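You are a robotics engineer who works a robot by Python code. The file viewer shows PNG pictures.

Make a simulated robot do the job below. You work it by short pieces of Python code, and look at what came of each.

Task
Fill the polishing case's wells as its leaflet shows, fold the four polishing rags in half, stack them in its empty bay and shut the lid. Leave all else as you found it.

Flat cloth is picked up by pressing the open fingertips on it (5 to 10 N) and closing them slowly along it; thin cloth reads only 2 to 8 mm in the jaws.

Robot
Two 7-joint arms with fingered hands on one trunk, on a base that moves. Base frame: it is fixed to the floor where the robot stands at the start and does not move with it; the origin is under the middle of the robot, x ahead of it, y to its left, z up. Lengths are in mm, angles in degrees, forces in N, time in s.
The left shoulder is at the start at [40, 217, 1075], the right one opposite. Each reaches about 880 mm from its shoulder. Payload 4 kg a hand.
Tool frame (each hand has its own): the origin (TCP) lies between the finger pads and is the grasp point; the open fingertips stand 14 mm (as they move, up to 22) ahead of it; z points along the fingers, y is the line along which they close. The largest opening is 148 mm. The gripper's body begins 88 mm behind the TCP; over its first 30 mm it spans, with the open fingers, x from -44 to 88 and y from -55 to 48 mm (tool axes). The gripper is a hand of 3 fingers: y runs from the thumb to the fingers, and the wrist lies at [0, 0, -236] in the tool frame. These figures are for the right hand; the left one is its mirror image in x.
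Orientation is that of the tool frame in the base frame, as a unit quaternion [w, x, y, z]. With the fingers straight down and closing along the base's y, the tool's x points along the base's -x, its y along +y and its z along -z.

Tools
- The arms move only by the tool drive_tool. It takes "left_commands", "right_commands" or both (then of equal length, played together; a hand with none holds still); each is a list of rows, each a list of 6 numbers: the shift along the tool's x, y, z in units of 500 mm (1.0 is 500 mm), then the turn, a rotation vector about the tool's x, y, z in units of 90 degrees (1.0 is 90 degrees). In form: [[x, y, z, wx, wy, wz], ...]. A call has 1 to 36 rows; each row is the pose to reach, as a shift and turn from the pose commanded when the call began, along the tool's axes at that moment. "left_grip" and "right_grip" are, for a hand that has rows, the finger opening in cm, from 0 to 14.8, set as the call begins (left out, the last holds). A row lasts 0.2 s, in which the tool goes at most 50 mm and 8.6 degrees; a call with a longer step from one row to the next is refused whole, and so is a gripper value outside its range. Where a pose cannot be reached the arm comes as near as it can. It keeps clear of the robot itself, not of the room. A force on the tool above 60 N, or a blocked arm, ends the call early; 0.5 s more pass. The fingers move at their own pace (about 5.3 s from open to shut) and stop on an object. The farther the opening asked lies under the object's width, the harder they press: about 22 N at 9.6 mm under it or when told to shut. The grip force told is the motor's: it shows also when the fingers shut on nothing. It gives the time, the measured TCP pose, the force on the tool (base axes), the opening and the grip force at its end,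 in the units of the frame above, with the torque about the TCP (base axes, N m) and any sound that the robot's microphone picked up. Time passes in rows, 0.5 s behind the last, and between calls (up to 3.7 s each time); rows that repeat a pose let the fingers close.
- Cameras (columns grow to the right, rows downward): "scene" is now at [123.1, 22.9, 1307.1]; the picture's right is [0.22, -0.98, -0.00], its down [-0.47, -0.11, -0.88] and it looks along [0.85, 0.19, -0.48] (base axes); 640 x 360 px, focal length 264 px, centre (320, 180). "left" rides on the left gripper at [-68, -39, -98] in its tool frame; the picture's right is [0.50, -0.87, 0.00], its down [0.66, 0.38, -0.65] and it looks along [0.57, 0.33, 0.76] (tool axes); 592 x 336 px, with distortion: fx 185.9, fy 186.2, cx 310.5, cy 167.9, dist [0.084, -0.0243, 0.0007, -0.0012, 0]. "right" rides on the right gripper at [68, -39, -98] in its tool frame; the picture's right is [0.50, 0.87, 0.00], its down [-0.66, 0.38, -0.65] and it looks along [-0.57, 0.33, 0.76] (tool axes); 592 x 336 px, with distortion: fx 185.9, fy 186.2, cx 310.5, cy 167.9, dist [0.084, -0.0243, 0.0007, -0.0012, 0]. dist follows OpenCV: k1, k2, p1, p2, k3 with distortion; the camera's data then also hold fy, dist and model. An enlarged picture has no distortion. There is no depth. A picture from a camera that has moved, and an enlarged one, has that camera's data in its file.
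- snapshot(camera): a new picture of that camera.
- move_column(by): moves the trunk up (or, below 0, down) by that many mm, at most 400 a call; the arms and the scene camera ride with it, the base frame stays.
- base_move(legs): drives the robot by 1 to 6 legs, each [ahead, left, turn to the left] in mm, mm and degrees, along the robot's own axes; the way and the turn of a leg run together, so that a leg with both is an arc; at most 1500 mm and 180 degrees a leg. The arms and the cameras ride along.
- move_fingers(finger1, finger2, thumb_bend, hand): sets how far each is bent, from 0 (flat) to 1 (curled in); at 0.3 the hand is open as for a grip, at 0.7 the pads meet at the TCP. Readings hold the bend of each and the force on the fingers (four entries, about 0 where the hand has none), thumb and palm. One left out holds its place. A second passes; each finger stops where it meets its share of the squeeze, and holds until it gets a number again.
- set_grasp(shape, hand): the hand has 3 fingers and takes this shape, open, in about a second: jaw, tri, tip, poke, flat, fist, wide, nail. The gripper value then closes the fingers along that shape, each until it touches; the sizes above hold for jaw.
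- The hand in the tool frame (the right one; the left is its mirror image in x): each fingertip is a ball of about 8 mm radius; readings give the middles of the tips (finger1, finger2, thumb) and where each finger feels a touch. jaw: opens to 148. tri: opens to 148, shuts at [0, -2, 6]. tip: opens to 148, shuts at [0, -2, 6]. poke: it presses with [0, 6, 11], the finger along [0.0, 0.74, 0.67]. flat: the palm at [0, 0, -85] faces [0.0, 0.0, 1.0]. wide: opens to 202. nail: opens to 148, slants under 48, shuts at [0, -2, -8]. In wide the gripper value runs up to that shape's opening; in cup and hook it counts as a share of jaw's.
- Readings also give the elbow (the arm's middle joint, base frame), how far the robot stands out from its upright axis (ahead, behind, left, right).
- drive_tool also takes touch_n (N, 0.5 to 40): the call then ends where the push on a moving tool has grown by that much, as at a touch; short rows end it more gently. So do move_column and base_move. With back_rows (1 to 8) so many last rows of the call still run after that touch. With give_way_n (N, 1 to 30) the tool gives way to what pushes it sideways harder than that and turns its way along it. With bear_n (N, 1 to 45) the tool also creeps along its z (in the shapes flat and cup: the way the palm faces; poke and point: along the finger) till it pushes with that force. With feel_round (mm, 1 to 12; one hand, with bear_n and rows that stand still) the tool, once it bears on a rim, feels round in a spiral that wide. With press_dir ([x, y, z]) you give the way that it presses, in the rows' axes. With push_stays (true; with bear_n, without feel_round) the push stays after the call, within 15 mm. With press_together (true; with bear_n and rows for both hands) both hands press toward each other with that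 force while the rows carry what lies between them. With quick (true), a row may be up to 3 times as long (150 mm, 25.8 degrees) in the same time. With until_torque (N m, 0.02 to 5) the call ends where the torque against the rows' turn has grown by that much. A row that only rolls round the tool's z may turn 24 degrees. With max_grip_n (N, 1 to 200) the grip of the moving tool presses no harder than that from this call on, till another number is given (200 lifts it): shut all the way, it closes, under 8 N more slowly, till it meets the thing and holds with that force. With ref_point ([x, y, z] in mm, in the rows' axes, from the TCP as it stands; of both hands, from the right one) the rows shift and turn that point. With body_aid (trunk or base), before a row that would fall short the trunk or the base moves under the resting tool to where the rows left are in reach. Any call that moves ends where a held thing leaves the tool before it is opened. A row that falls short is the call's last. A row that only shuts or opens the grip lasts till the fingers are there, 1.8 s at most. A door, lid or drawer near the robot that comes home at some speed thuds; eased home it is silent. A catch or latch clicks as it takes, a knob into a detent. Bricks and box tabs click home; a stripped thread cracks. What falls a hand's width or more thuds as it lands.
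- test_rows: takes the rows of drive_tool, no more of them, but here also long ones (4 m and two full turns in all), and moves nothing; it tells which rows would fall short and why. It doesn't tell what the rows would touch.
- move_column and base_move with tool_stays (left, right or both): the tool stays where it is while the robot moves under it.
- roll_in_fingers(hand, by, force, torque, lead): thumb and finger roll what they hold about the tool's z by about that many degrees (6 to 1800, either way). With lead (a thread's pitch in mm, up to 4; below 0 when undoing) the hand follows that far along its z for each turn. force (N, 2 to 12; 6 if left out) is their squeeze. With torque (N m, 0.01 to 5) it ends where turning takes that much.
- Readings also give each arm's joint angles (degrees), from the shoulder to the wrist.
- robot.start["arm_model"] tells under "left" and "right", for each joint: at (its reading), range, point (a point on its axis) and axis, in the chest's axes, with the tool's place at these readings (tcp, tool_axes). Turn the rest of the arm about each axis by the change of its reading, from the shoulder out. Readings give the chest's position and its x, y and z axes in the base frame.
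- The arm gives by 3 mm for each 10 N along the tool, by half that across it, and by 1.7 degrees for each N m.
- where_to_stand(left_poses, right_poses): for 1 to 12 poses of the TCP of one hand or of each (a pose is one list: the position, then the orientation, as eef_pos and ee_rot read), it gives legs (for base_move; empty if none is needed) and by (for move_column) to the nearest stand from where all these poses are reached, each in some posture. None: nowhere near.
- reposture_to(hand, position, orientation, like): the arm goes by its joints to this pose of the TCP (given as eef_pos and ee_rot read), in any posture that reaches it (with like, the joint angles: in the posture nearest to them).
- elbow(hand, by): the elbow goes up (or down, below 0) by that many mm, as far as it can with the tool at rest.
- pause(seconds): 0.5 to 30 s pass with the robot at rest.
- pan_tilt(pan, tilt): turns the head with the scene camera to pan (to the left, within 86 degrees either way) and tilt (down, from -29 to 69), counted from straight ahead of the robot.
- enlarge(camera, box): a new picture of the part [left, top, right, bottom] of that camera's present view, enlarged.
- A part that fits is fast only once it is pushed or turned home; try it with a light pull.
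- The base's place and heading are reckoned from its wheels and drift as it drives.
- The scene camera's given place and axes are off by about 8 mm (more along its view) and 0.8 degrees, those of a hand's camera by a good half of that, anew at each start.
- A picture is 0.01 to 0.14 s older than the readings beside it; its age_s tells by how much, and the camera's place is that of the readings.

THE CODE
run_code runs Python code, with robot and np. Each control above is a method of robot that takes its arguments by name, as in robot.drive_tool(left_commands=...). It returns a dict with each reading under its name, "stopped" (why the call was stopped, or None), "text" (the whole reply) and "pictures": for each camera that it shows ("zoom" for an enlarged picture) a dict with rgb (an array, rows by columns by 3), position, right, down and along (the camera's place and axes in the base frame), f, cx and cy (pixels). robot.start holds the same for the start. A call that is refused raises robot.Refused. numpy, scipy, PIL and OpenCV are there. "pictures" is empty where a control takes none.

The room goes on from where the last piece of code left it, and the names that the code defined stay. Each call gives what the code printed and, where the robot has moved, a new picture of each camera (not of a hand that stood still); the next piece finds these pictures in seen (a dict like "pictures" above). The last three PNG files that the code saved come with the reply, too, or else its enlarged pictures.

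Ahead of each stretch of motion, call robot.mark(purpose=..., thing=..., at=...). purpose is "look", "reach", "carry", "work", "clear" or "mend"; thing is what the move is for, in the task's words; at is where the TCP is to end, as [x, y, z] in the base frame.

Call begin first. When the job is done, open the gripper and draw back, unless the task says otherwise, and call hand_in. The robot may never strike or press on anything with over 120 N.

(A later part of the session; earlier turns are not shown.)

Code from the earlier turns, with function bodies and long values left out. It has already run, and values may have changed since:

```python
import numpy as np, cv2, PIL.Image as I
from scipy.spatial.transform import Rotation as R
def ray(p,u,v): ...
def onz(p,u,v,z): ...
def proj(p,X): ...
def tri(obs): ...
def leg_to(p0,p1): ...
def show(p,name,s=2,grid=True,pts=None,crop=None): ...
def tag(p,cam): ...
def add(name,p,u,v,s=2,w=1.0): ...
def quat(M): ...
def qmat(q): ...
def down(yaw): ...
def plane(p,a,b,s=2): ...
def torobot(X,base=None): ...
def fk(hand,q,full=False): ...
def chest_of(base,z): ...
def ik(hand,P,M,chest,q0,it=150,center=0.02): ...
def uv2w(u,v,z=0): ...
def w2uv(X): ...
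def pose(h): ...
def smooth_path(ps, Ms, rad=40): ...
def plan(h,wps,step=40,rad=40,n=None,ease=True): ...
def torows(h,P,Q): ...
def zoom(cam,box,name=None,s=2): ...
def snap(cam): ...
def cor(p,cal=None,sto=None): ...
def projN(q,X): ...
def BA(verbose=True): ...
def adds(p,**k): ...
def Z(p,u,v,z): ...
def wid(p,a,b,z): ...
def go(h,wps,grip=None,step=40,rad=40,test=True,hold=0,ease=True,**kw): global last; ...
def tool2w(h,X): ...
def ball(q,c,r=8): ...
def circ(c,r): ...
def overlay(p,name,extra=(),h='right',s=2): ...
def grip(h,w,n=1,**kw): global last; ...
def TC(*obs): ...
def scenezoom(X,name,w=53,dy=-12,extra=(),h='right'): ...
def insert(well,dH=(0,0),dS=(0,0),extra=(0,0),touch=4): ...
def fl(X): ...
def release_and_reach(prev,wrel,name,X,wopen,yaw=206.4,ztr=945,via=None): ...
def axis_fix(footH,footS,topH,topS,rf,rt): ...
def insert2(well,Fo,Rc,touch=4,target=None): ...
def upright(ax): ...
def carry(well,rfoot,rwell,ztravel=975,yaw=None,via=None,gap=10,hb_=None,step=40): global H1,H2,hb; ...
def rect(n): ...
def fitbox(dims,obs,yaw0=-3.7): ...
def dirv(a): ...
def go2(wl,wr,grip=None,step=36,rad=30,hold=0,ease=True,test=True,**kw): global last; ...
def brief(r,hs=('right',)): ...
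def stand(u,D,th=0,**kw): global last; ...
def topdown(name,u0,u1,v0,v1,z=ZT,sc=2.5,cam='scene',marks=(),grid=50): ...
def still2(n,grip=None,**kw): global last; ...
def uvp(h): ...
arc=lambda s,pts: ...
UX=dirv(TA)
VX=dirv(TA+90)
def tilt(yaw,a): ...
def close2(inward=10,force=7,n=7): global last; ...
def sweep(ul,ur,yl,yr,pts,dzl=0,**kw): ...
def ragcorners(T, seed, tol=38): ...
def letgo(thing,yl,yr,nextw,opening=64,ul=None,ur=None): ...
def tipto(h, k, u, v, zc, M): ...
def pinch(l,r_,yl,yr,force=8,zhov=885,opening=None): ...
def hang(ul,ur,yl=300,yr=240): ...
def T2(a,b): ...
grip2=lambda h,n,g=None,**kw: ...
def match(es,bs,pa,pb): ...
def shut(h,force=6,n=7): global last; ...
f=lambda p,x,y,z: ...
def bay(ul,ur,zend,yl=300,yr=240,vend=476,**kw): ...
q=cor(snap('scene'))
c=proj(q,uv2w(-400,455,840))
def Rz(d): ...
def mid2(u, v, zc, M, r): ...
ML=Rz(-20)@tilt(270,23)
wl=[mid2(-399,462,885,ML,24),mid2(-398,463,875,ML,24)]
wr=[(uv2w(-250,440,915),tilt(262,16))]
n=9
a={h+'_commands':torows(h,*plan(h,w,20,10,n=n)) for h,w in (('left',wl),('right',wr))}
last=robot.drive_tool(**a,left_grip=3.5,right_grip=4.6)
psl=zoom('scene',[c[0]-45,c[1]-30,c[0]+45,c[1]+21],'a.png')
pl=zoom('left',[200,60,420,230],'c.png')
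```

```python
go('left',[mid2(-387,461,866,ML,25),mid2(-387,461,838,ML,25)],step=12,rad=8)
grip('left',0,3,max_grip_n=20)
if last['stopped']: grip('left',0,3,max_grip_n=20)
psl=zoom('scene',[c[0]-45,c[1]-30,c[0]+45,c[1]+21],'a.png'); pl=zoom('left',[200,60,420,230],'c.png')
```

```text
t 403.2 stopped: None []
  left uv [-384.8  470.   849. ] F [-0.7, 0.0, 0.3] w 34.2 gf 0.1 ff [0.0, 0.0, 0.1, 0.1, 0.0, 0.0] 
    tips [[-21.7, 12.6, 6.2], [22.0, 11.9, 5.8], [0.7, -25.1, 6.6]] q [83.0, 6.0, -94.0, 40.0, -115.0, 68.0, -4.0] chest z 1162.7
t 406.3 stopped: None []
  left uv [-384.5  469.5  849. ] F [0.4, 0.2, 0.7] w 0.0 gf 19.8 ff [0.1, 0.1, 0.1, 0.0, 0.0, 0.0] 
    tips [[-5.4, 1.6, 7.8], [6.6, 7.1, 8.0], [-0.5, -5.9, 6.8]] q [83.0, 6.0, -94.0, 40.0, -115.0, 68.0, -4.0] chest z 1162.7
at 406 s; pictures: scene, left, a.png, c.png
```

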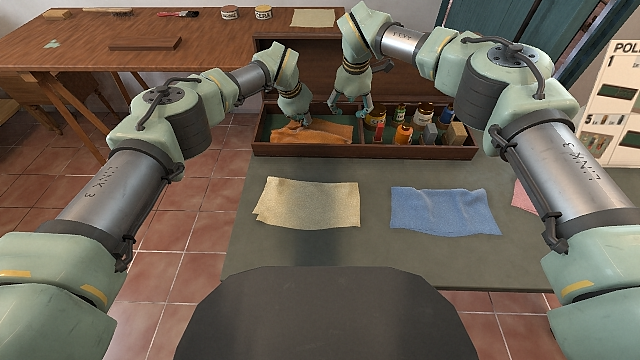

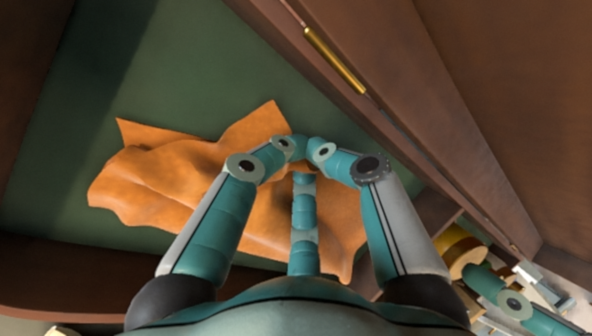

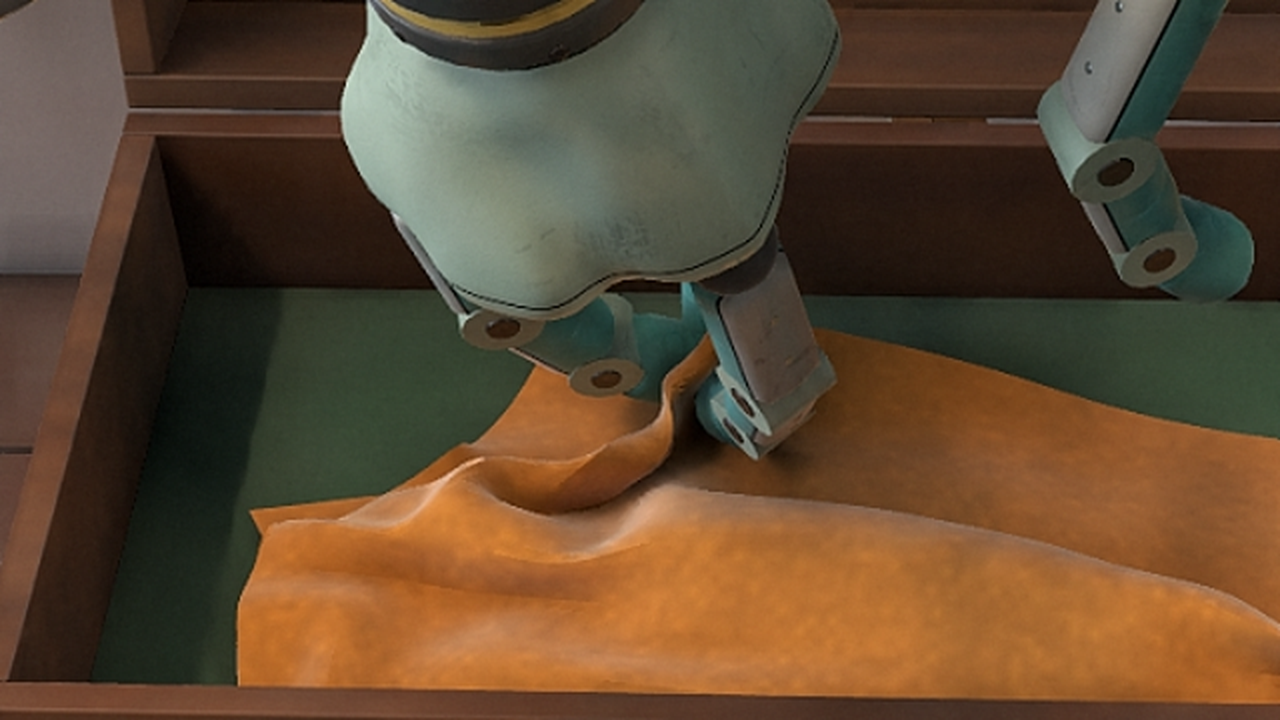

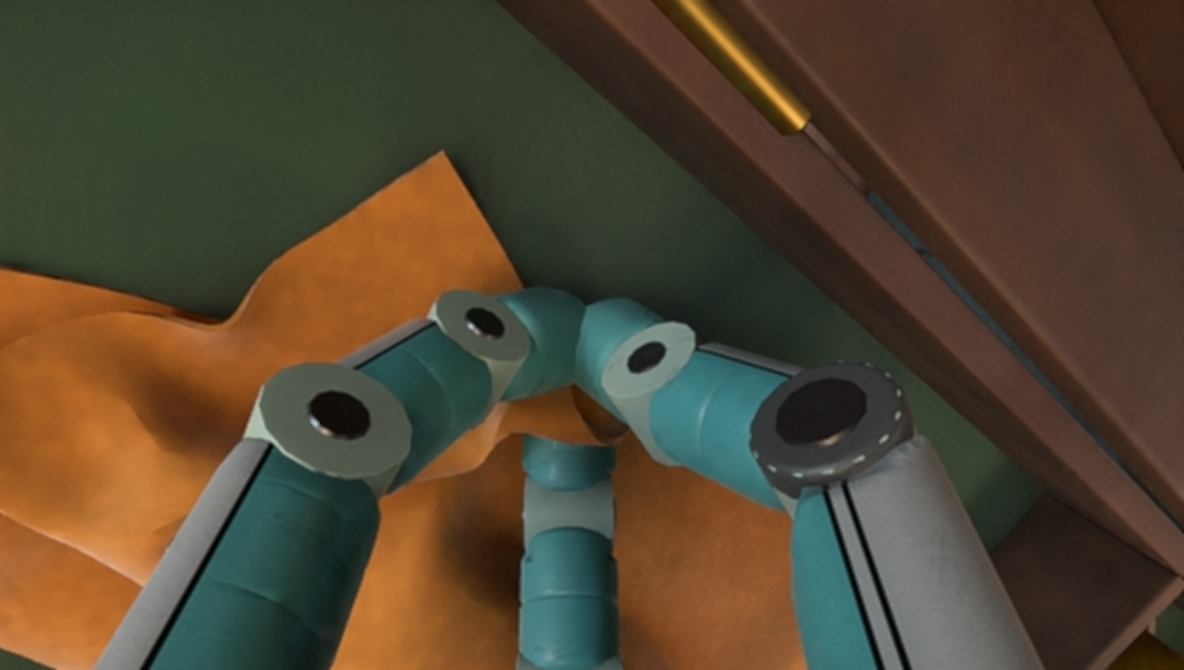

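```python
def roll(M,d): return R.from_rotvec(np.radians(d)*np.array(VX,float)).as_matrix()@M   # d>0: wrist leans to +u
ML2=roll(Rz(-15)@tilt(270,20),-8)
print(np.round([(ML2@np.array([0,0,-236.]))@UX,(ML2@np.array([0,0,-236.]))@VX]))
go('left',[(uv2w(-412,462,862),ML2)],step=10)
td=topdown('a.png',-530,-190,320,540,z=830,sc=3.4); pl=zoom('left',[200,60,420,230],'c.png'); pr=zoom('right',[200,60,420,230],'b.png')
```

```text
[-52. -78.]
t 407.9 stopped: None []
  left uv [-412.6  461.3  862. ] F [0.1, 0.9, -0.3] w 0.0 gf 19.8 ff [0.0, 0.0, 0.0, 0.0, 0.1, 0.0] 
    tips [[-5.4, 1.6, 7.8], [6.6, 7.1, 8.0], [-0.5, -5.9, 6.8]] q [83.0, 12.0, -91.0, 44.0, -111.0, 70.0, -4.0] chest z 1162.7
at 408 s; pictures: scene, left, a.png, c.png, b.png
```

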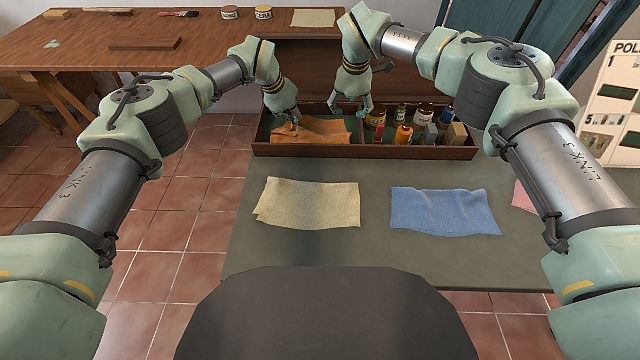

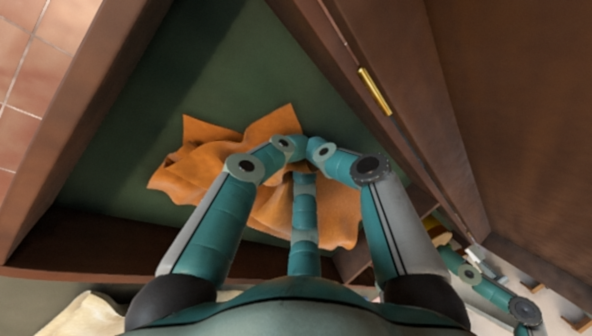

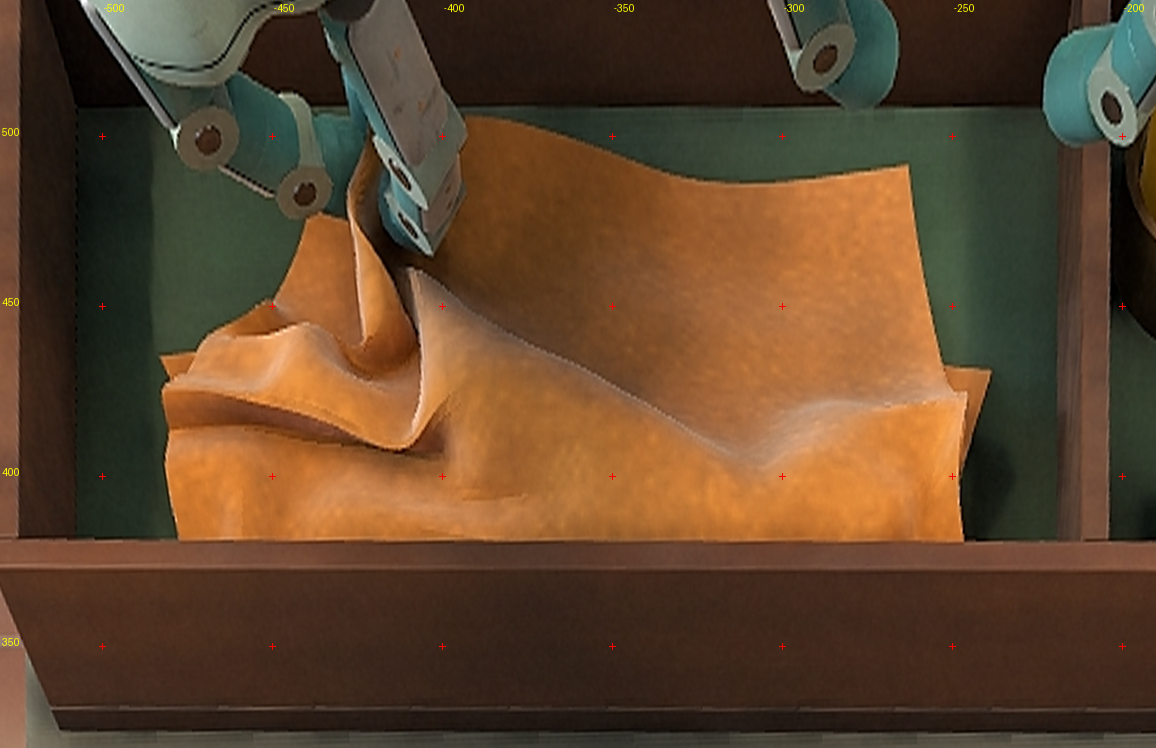

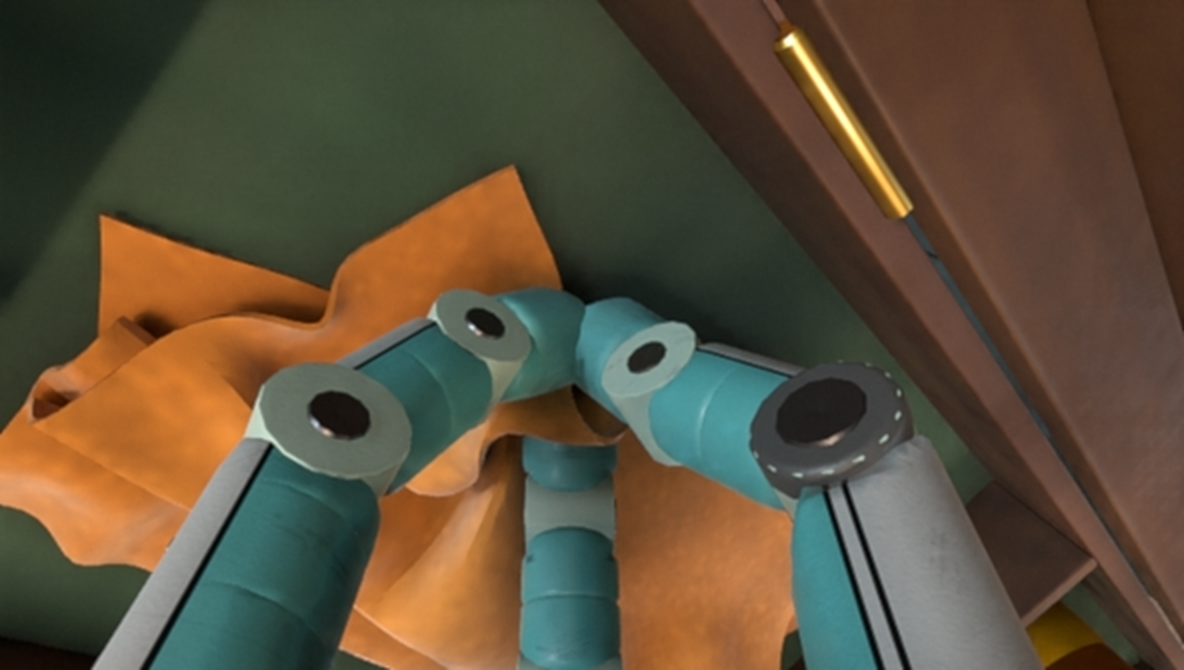

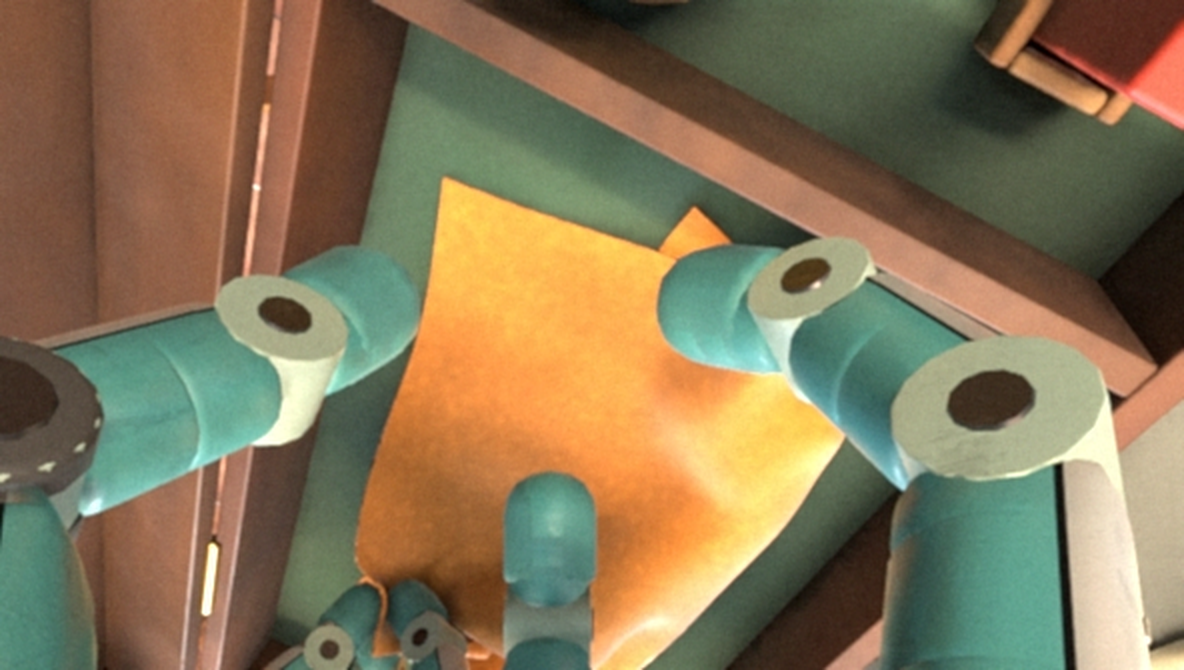

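```python
MR=tilt(273,25)
go('right',[mid2(-293,457,880,MR,30.5),mid2(-294,459,862,MR,30.5),mid2(-294,459,837.5,MR,30.5)],step=16,rad=10,touch_n=7)
go('left',[uv2w(-398,461,858)],step=7)
last=grip2('right',3,bear_n=9); brief(last,('right',))
pr=zoom('right',[200,60,420,230],'b.png')
```

```text
t 412.4 stopped: None []
  right uv [-295.7  470.6  849.9] F [0.3, -1.1, 0.2] w 45.0 gf 0.1 ff [0.0, 0.4, 0.0, 0.0, 0.0, 0.0] 
    tips [[27.1, 14.2, 6.1], [-27.2, 15.7, 6.1], [0.1, -31.1, 5.9]] q [83.0, -2.0, -98.0, 36.0, -126.0, 72.0, 24.0] chest z 1162.7
t 415.0 stopped: None []
  left uv [-397.4  461.3  857.2] F [-0.6, 0.1, -0.2] w 0.0 gf 20.0 ff [0.1, 0.0, 0.0, 0.0, 0.0, 0.0] 
    tips [[-5.4, 1.6, 7.8], [6.6, 7.1, 8.0], [-0.5, -5.9, 6.8]] q [82.0, 10.0, -91.0, 42.0, -111.0, 70.0, -3.0] chest z 1162.7
t 416.7 stopped: None []
  right uv [-296.8  472.   848.4] F [-0.5, -3.0, 5.1] w 44.6 gf 0.0 ff [0.0, 3.6, 0.0, 0.0, 0.1, 0.0] 
    tips [[27.1, 14.2, 6.1], [-25.3, 13.1, 5.7], [0.1, -31.1, 5.9]] q [83.0, -3.0, -98.0, 34.0, -125.0, 71.0, 22.0] chest z 1162.7
at 418 s; pictures: scene, right, left, b.png
```

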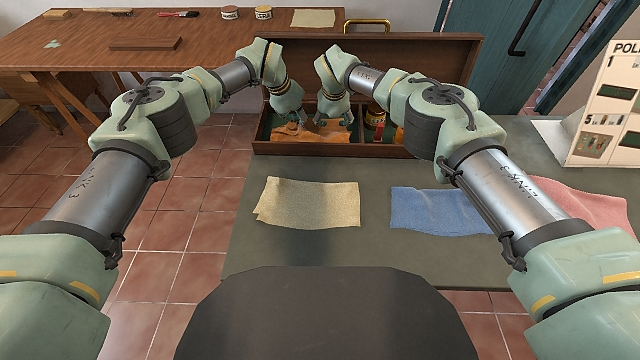

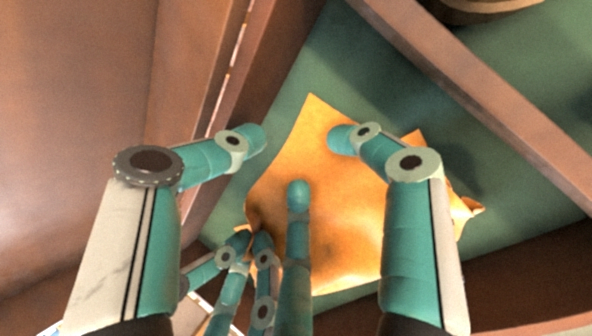

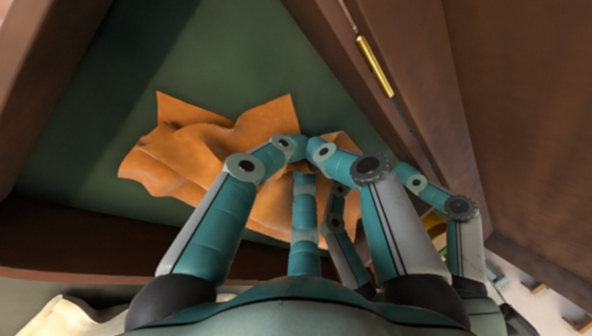

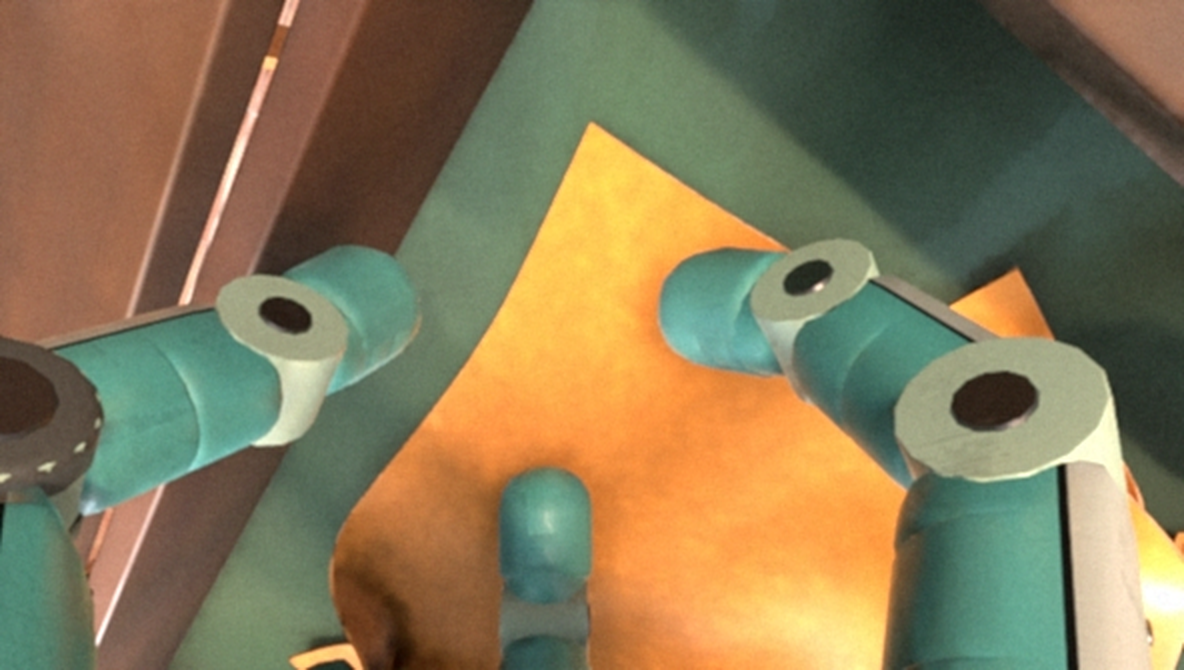

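```python
r_=uvp('right')
go('right',[(uv2w(r_[0]+0.5,r_[1]-1,847.2),roll(MR,3))],step=3,ease=False,hold=1)
last=grip2('right',3,bear_n=9); brief(last,('right',))
shut('right',9,7)
ps=zoom('scene',[250,80,380,153],'a.png'); pr=zoom('right',[200,60,420,230],'b.png')
```

```text
t 423.6 stopped: None []
  right uv [-295.3  472.2  849.2] F [0.4, -1.4, 8.4] w 44.6 gf 0.0 ff [1.7, 4.7, 0.0, 0.1, 0.0, 0.0] 
    tips [[27.1, 14.2, 6.1], [-27.4, 15.5, 5.7], [0.1, -31.1, 5.9]] q [83.0, -1.0, -97.0, 38.0, -125.0, 70.0, 25.0] chest z 1162.8
t 425.1 stopped: None []
  right uv [-295.7  472.7  848.9] F [0.2, -0.9, 8.2] w 46.6 gf 0.1 ff [2.5, 3.1, 0.0, 0.0, 0.1, 0.0] 
    tips [[26.8, 15.3, 4.8], [-27.9, 16.2, 6.0], [0.1, -31.1, 5.9]] q [83.0, -1.0, -97.0, 38.0, -125.0, 70.0, 25.0] chest z 1162.8
t 429.4 stopped: None []
  right uv [-296.   473.7  845.2] F [-1.0, -1.0, 9.0] w 0.0 gf 20.0 ff [0.0, 0.0, 0.0, 0.0, 0.0, 0.0] 
    tips [[7.8, 2.8, 5.0], [-8.2, 4.4, 6.0], [0.0, -3.5, 6.6]] q [82.0, -1.0, -97.0, 37.0, -125.0, 69.0, 24.0] chest z 1162.8
at 429 s; pictures: scene, right, a.png, b.png
```

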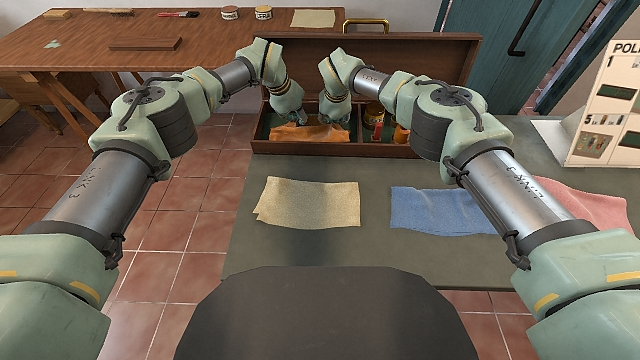

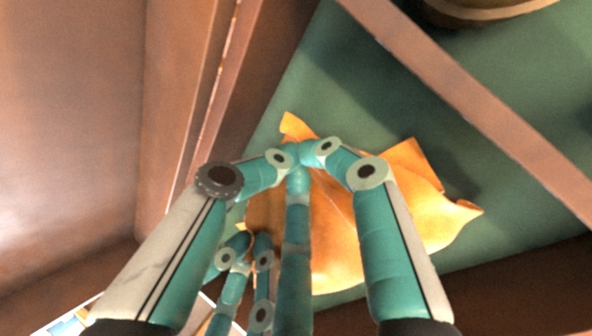

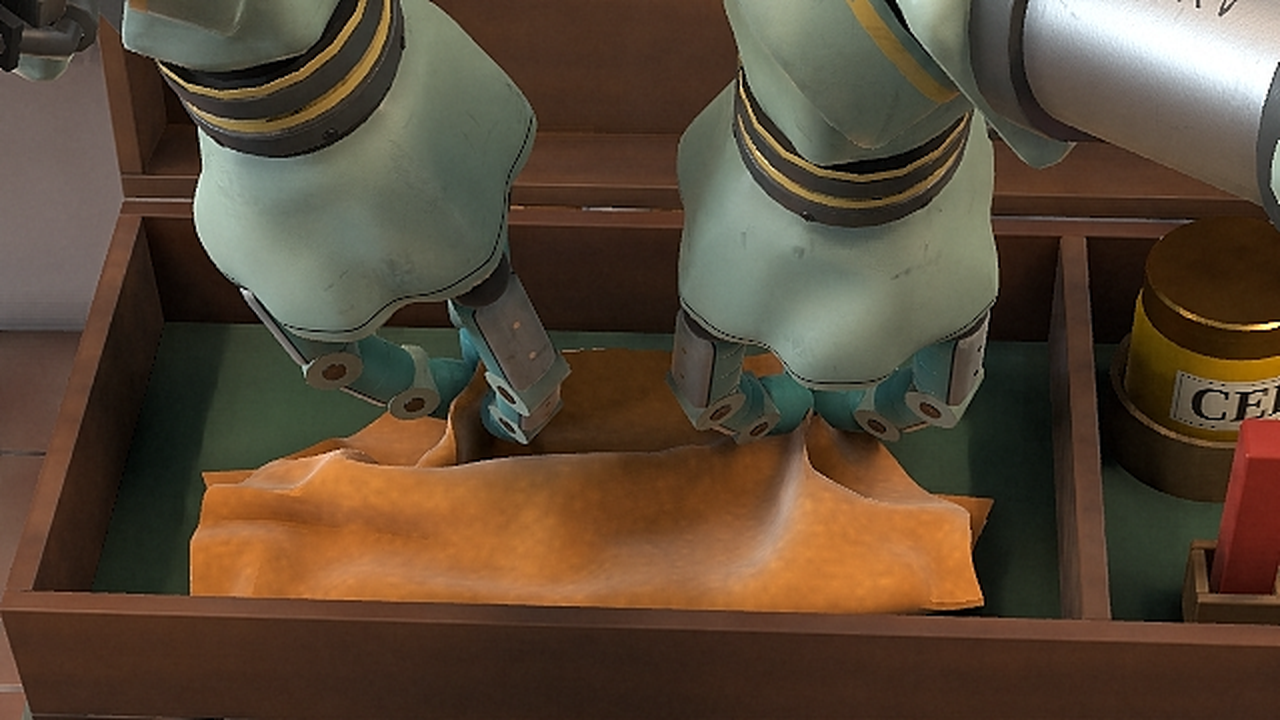

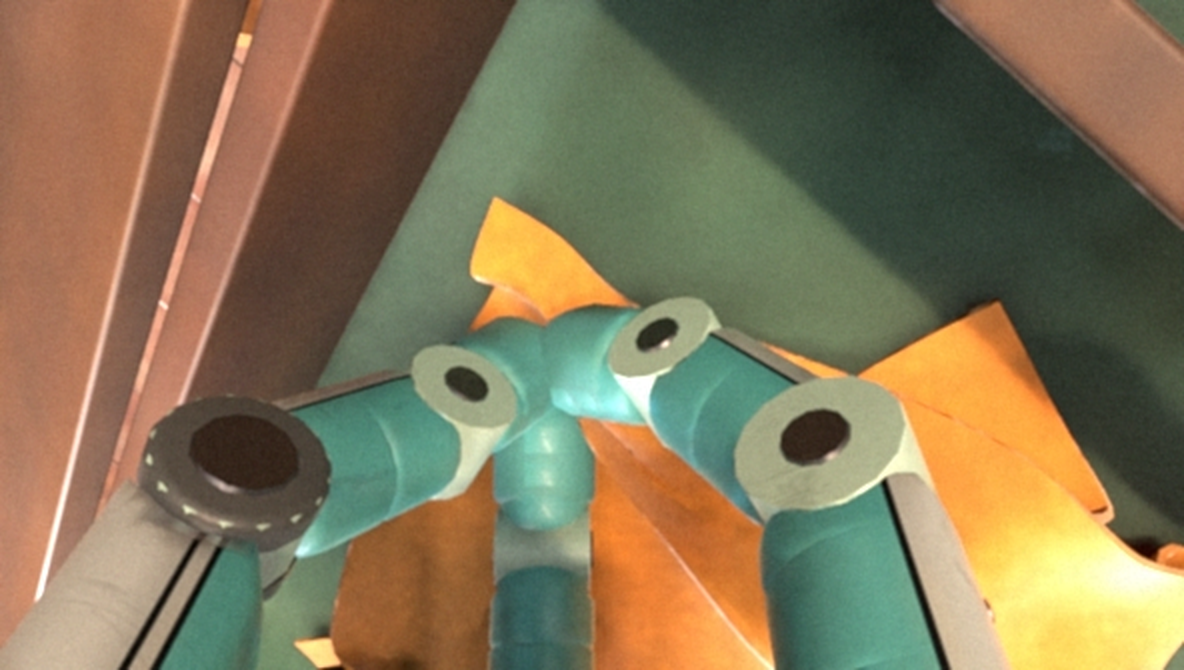

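```python
go2([(uv2w(-403,450,895),ML2)],[(uv2w(-303,456,888),roll(tilt(273,22),5))],step=10)
ps=zoom('scene',[250,75,380,148],'a.png'); pr=zoom('right',[200,60,420,230],'b.png')
```

```text
t 431.1 stopped: None []
  left uv [-403.   450.1  894.7] F [-0.6, 0.5, -0.9] w 0.0 gf 19.6 ff [0.0, 0.1, 0.1, 0.0, 0.0, 0.0] 
    tips [[-5.4, 1.6, 7.8], [6.6, 7.1, 8.0], [-0.5, -5.9, 6.8]] q [86.0, 15.0, -92.0, 52.0, -113.0, 73.0, 2.0] chest z 1162.7
  right uv [-302.5  456.4  882.3] F [0.5, -0.3, -1.7] w 0.0 gf 19.8 ff [0.0, 0.0, 0.0, 0.0, 0.0, 0.0] 
    tips [[6.8, 2.1, 5.1], [-8.3, 4.1, 6.0], [0.0, -3.5, 6.6]] q [86.0, 2.0, -96.0, 44.0, -122.0, 76.0, 25.0] chest z 1162.7
at 431 s; pictures: scene, right, left, a.png, b.png
```

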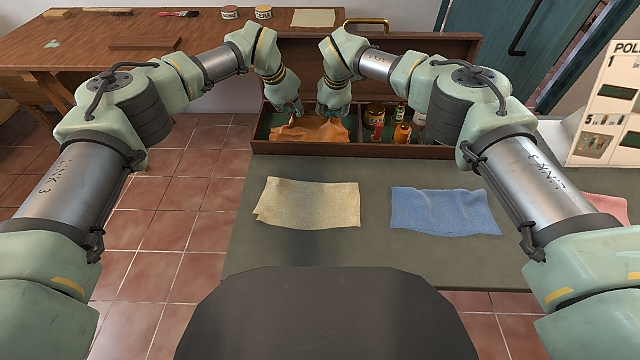

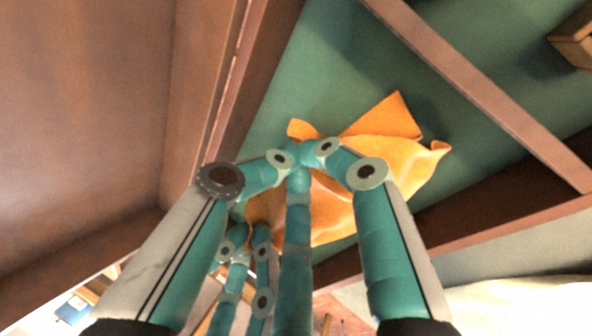

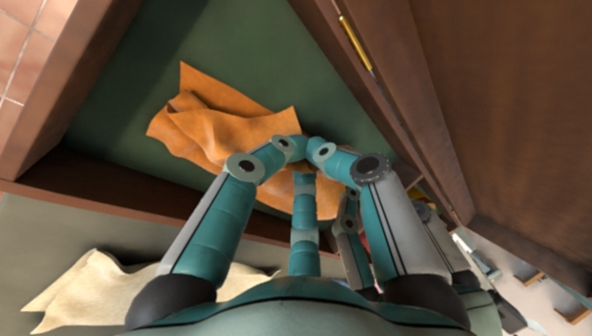

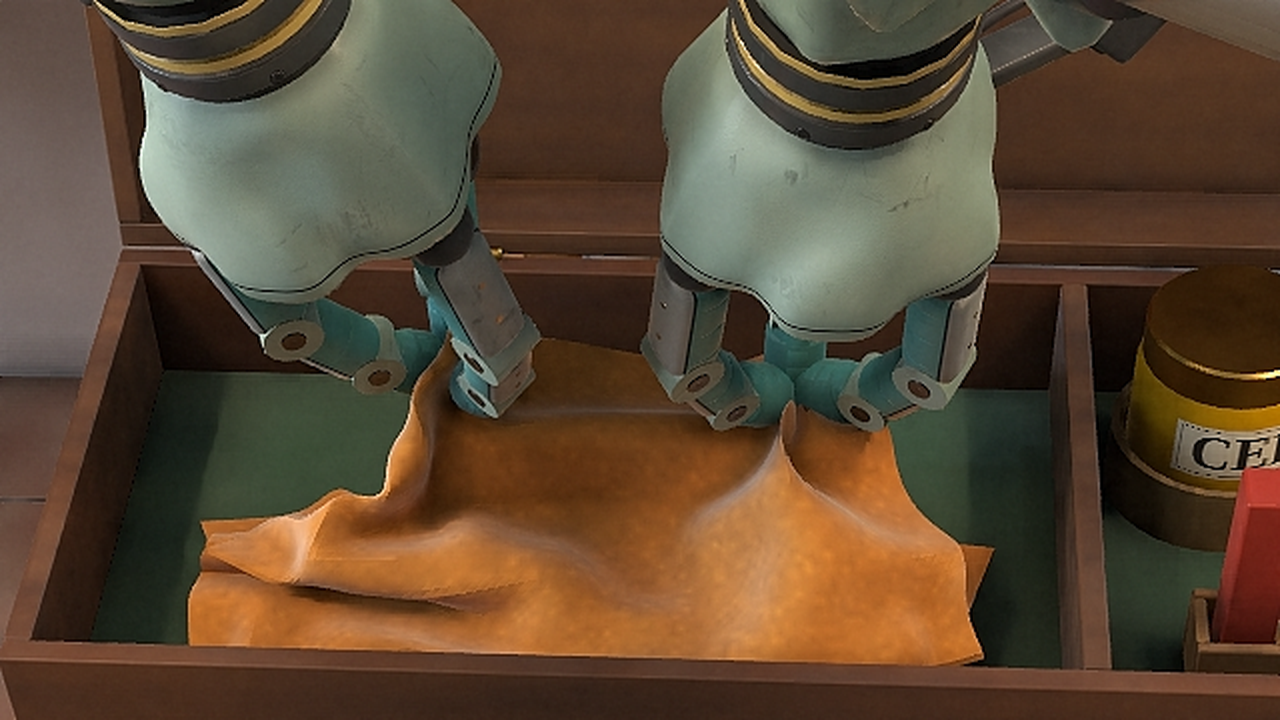

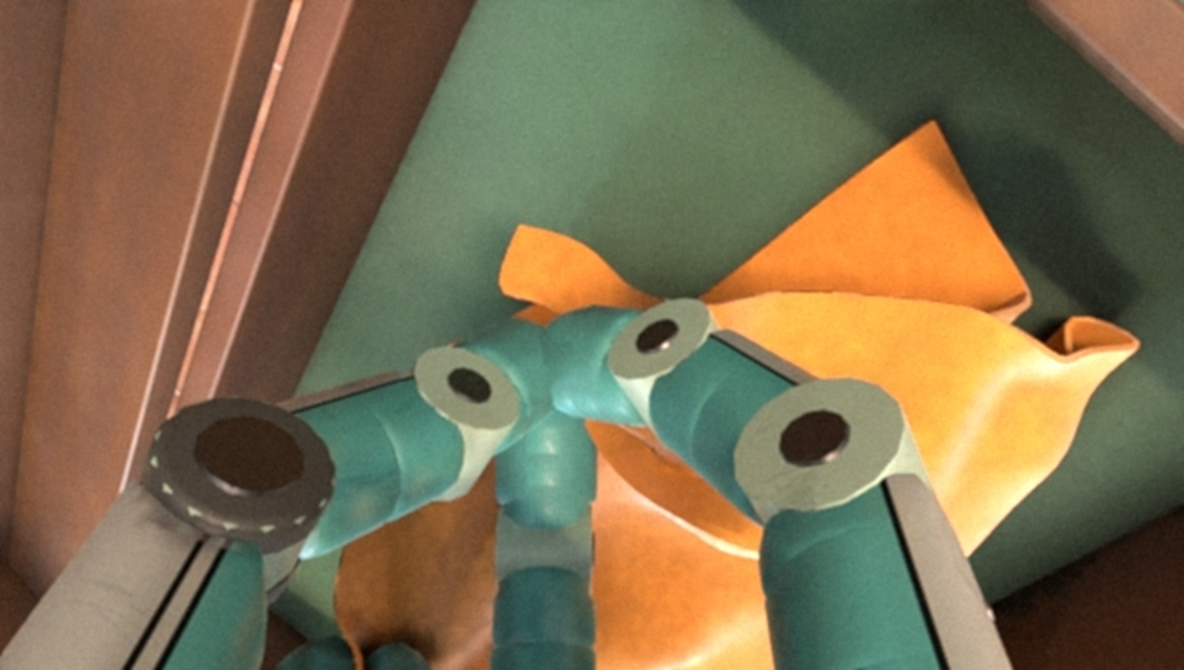

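```python
MLa=lambda a: roll(Rz(-8)@tilt(270,a),-9); MRa=lambda a: roll(tilt(273,a),7)
go2([(uv2w(-408,420,970),MLa(14)),(uv2w(-412,385,1095),MLa(6))],[(uv2w(-309,424,962),MRa(14)),(uv2w(-313,388,1082),MRa(6))],step=18,rad=30,hold=2)
ps=zoom('scene',[215,35,415,165],'a.png'); pl=zoom('left',[150,20,480,260],'c.png'); pr=zoom('right',[140,20,470,260],'b.png')
```

```text
t 434.9 stopped: None []
  left uv [-411.5  384.9 1095.4] F [-0.3, 0.5, -0.4] w 0.0 gf 20.2 ff [0.1, 0.0, 0.0, 0.0, 0.1, 0.0] 
    tips [[-5.4, 1.6, 7.8], [6.6, 7.1, 8.0], [-0.5, -5.9, 6.8]] q [109.0, 12.0, -98.0, 47.0, -104.0, 108.0, -8.0] chest z 1162.7
  right uv [-312.   387.9 1082.2] F [0.0, 0.0, -0.9] w 0.0 gf 20.2 ff [0.1, 0.0, 0.0, 0.1, 0.1, 0.0] 
    tips [[7.1, 4.2, 5.2], [-8.3, 4.1, 6.0], [0.1, -2.7, 7.2]] q [107.0, -1.0, -97.0, 38.0, -108.0, 109.0, 2.0] chest z 1162.7
at 437 s; pictures: scene, right, left, a.png, c.png, b.png
```

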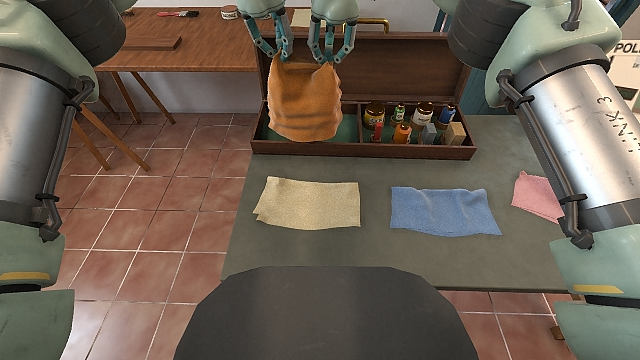

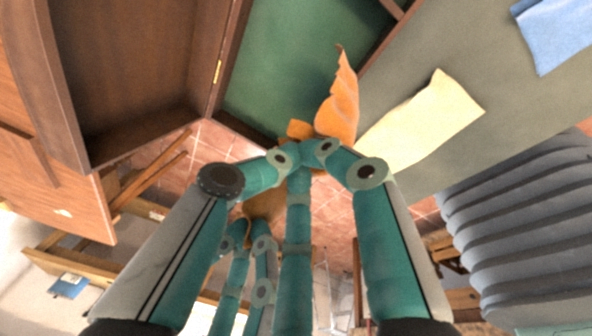

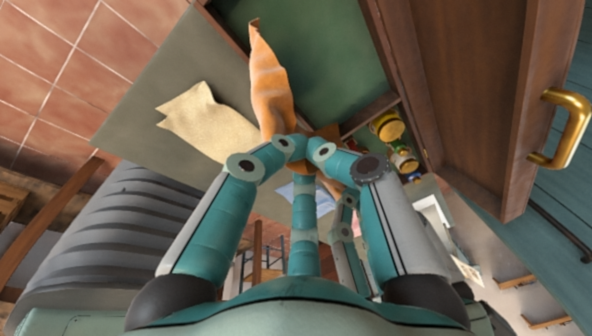

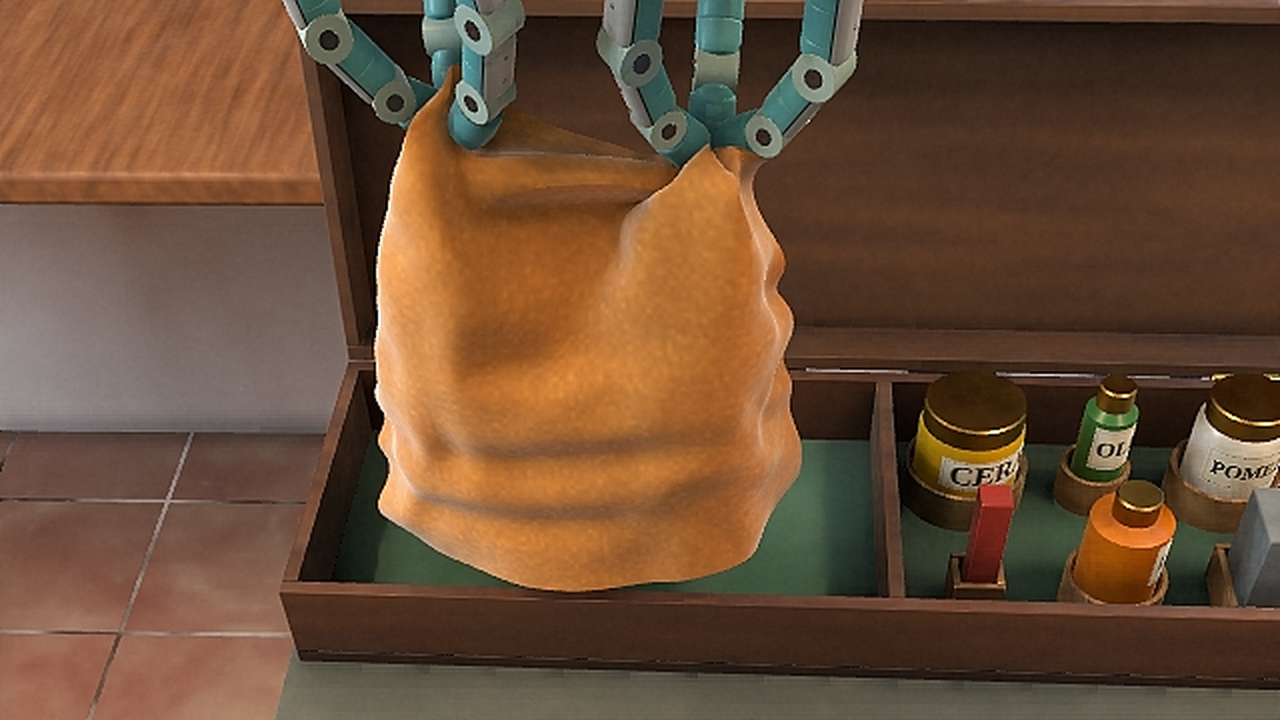

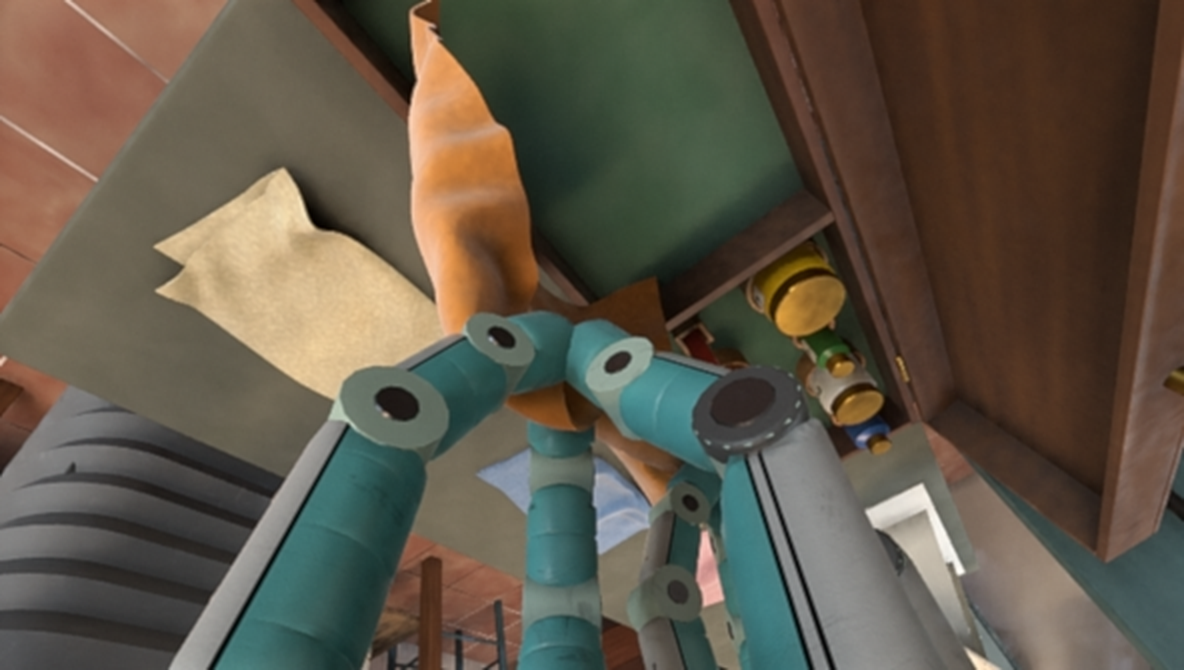

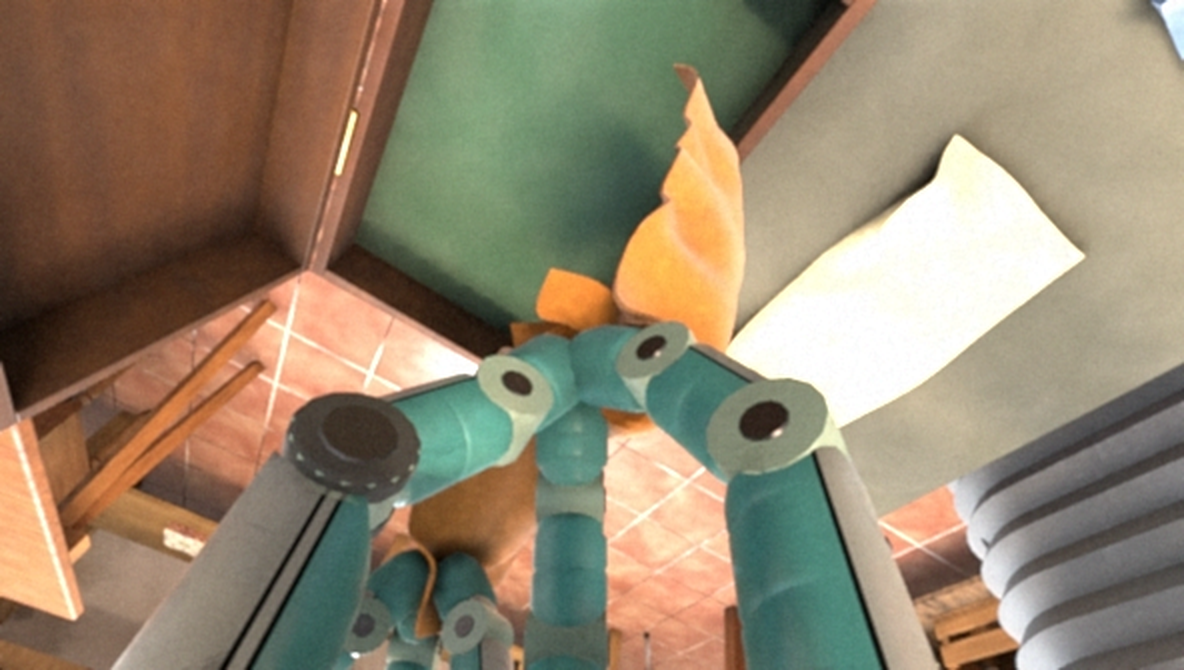

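```python
print(T2((ps,380,510),(pl,420,5)),T2((ps,755,560),(pr,680,66)), f(ps,560,590,850),f(ps,560,590,865))
def drape(pts,ul=-413,ur=-314,dz=-11,**kw):
    return go2([(uv2w(ul,v,z),MLa(a)) for v,z,a in pts],[(uv2w(ur,v+2,z+dz),MRa(a)) for v,z,a in pts],**kw)
drape([(330,1112,3),(290,1095,0),(290,1062,0),(350,1035,6),(400,1005,12)],step=18,rad=22)
ps=zoom('scene',[215,55,415,175],'a.png'); pl=zoom('left',[120,0,480,260],'c.png'); pr=zoom('right',[140,0,500,260],'b.png')
```

```text
(array([-471.9,  386.4,  884.8]), ([3.6, 3.6],)) (array([-287.7,  391.6,  849.1]), ([0.2, 0.2],)) [-386.5  366.5  850. ] [-384.2  351.2  865. ]
t 441.7 stopped: None []
  left uv [-413.   400.5 1004.5] F [-0.5, -0.3, -0.1] w 0.0 gf 19.6 ff [0.1, 0.0, 0.1, 0.0, 0.0, 0.0] 
    tips [[-5.4, 1.6, 7.8], [6.6, 7.1, 8.0], [-0.5, -5.9, 6.8]] q [98.0, 18.0, -92.0, 61.0, -111.0, 92.0, 7.0] chest z 1164.0
  right uv [-314.8  401.7  993.7] F [0.3, -1.0, -0.7] w 0.0 gf 20.1 ff [0.0, 0.0, 0.0, 0.0, 0.0, 0.0] 
    tips [[7.1, 4.2, 5.2], [-8.3, 4.1, 6.0], [0.1, -2.7, 7.2]] q [98.0, 5.0, -95.0, 52.0, -113.0, 93.0, 20.0] chest z 1164.0
at 442 s; pictures: scene, right, left, a.png, c.png, b.png
```

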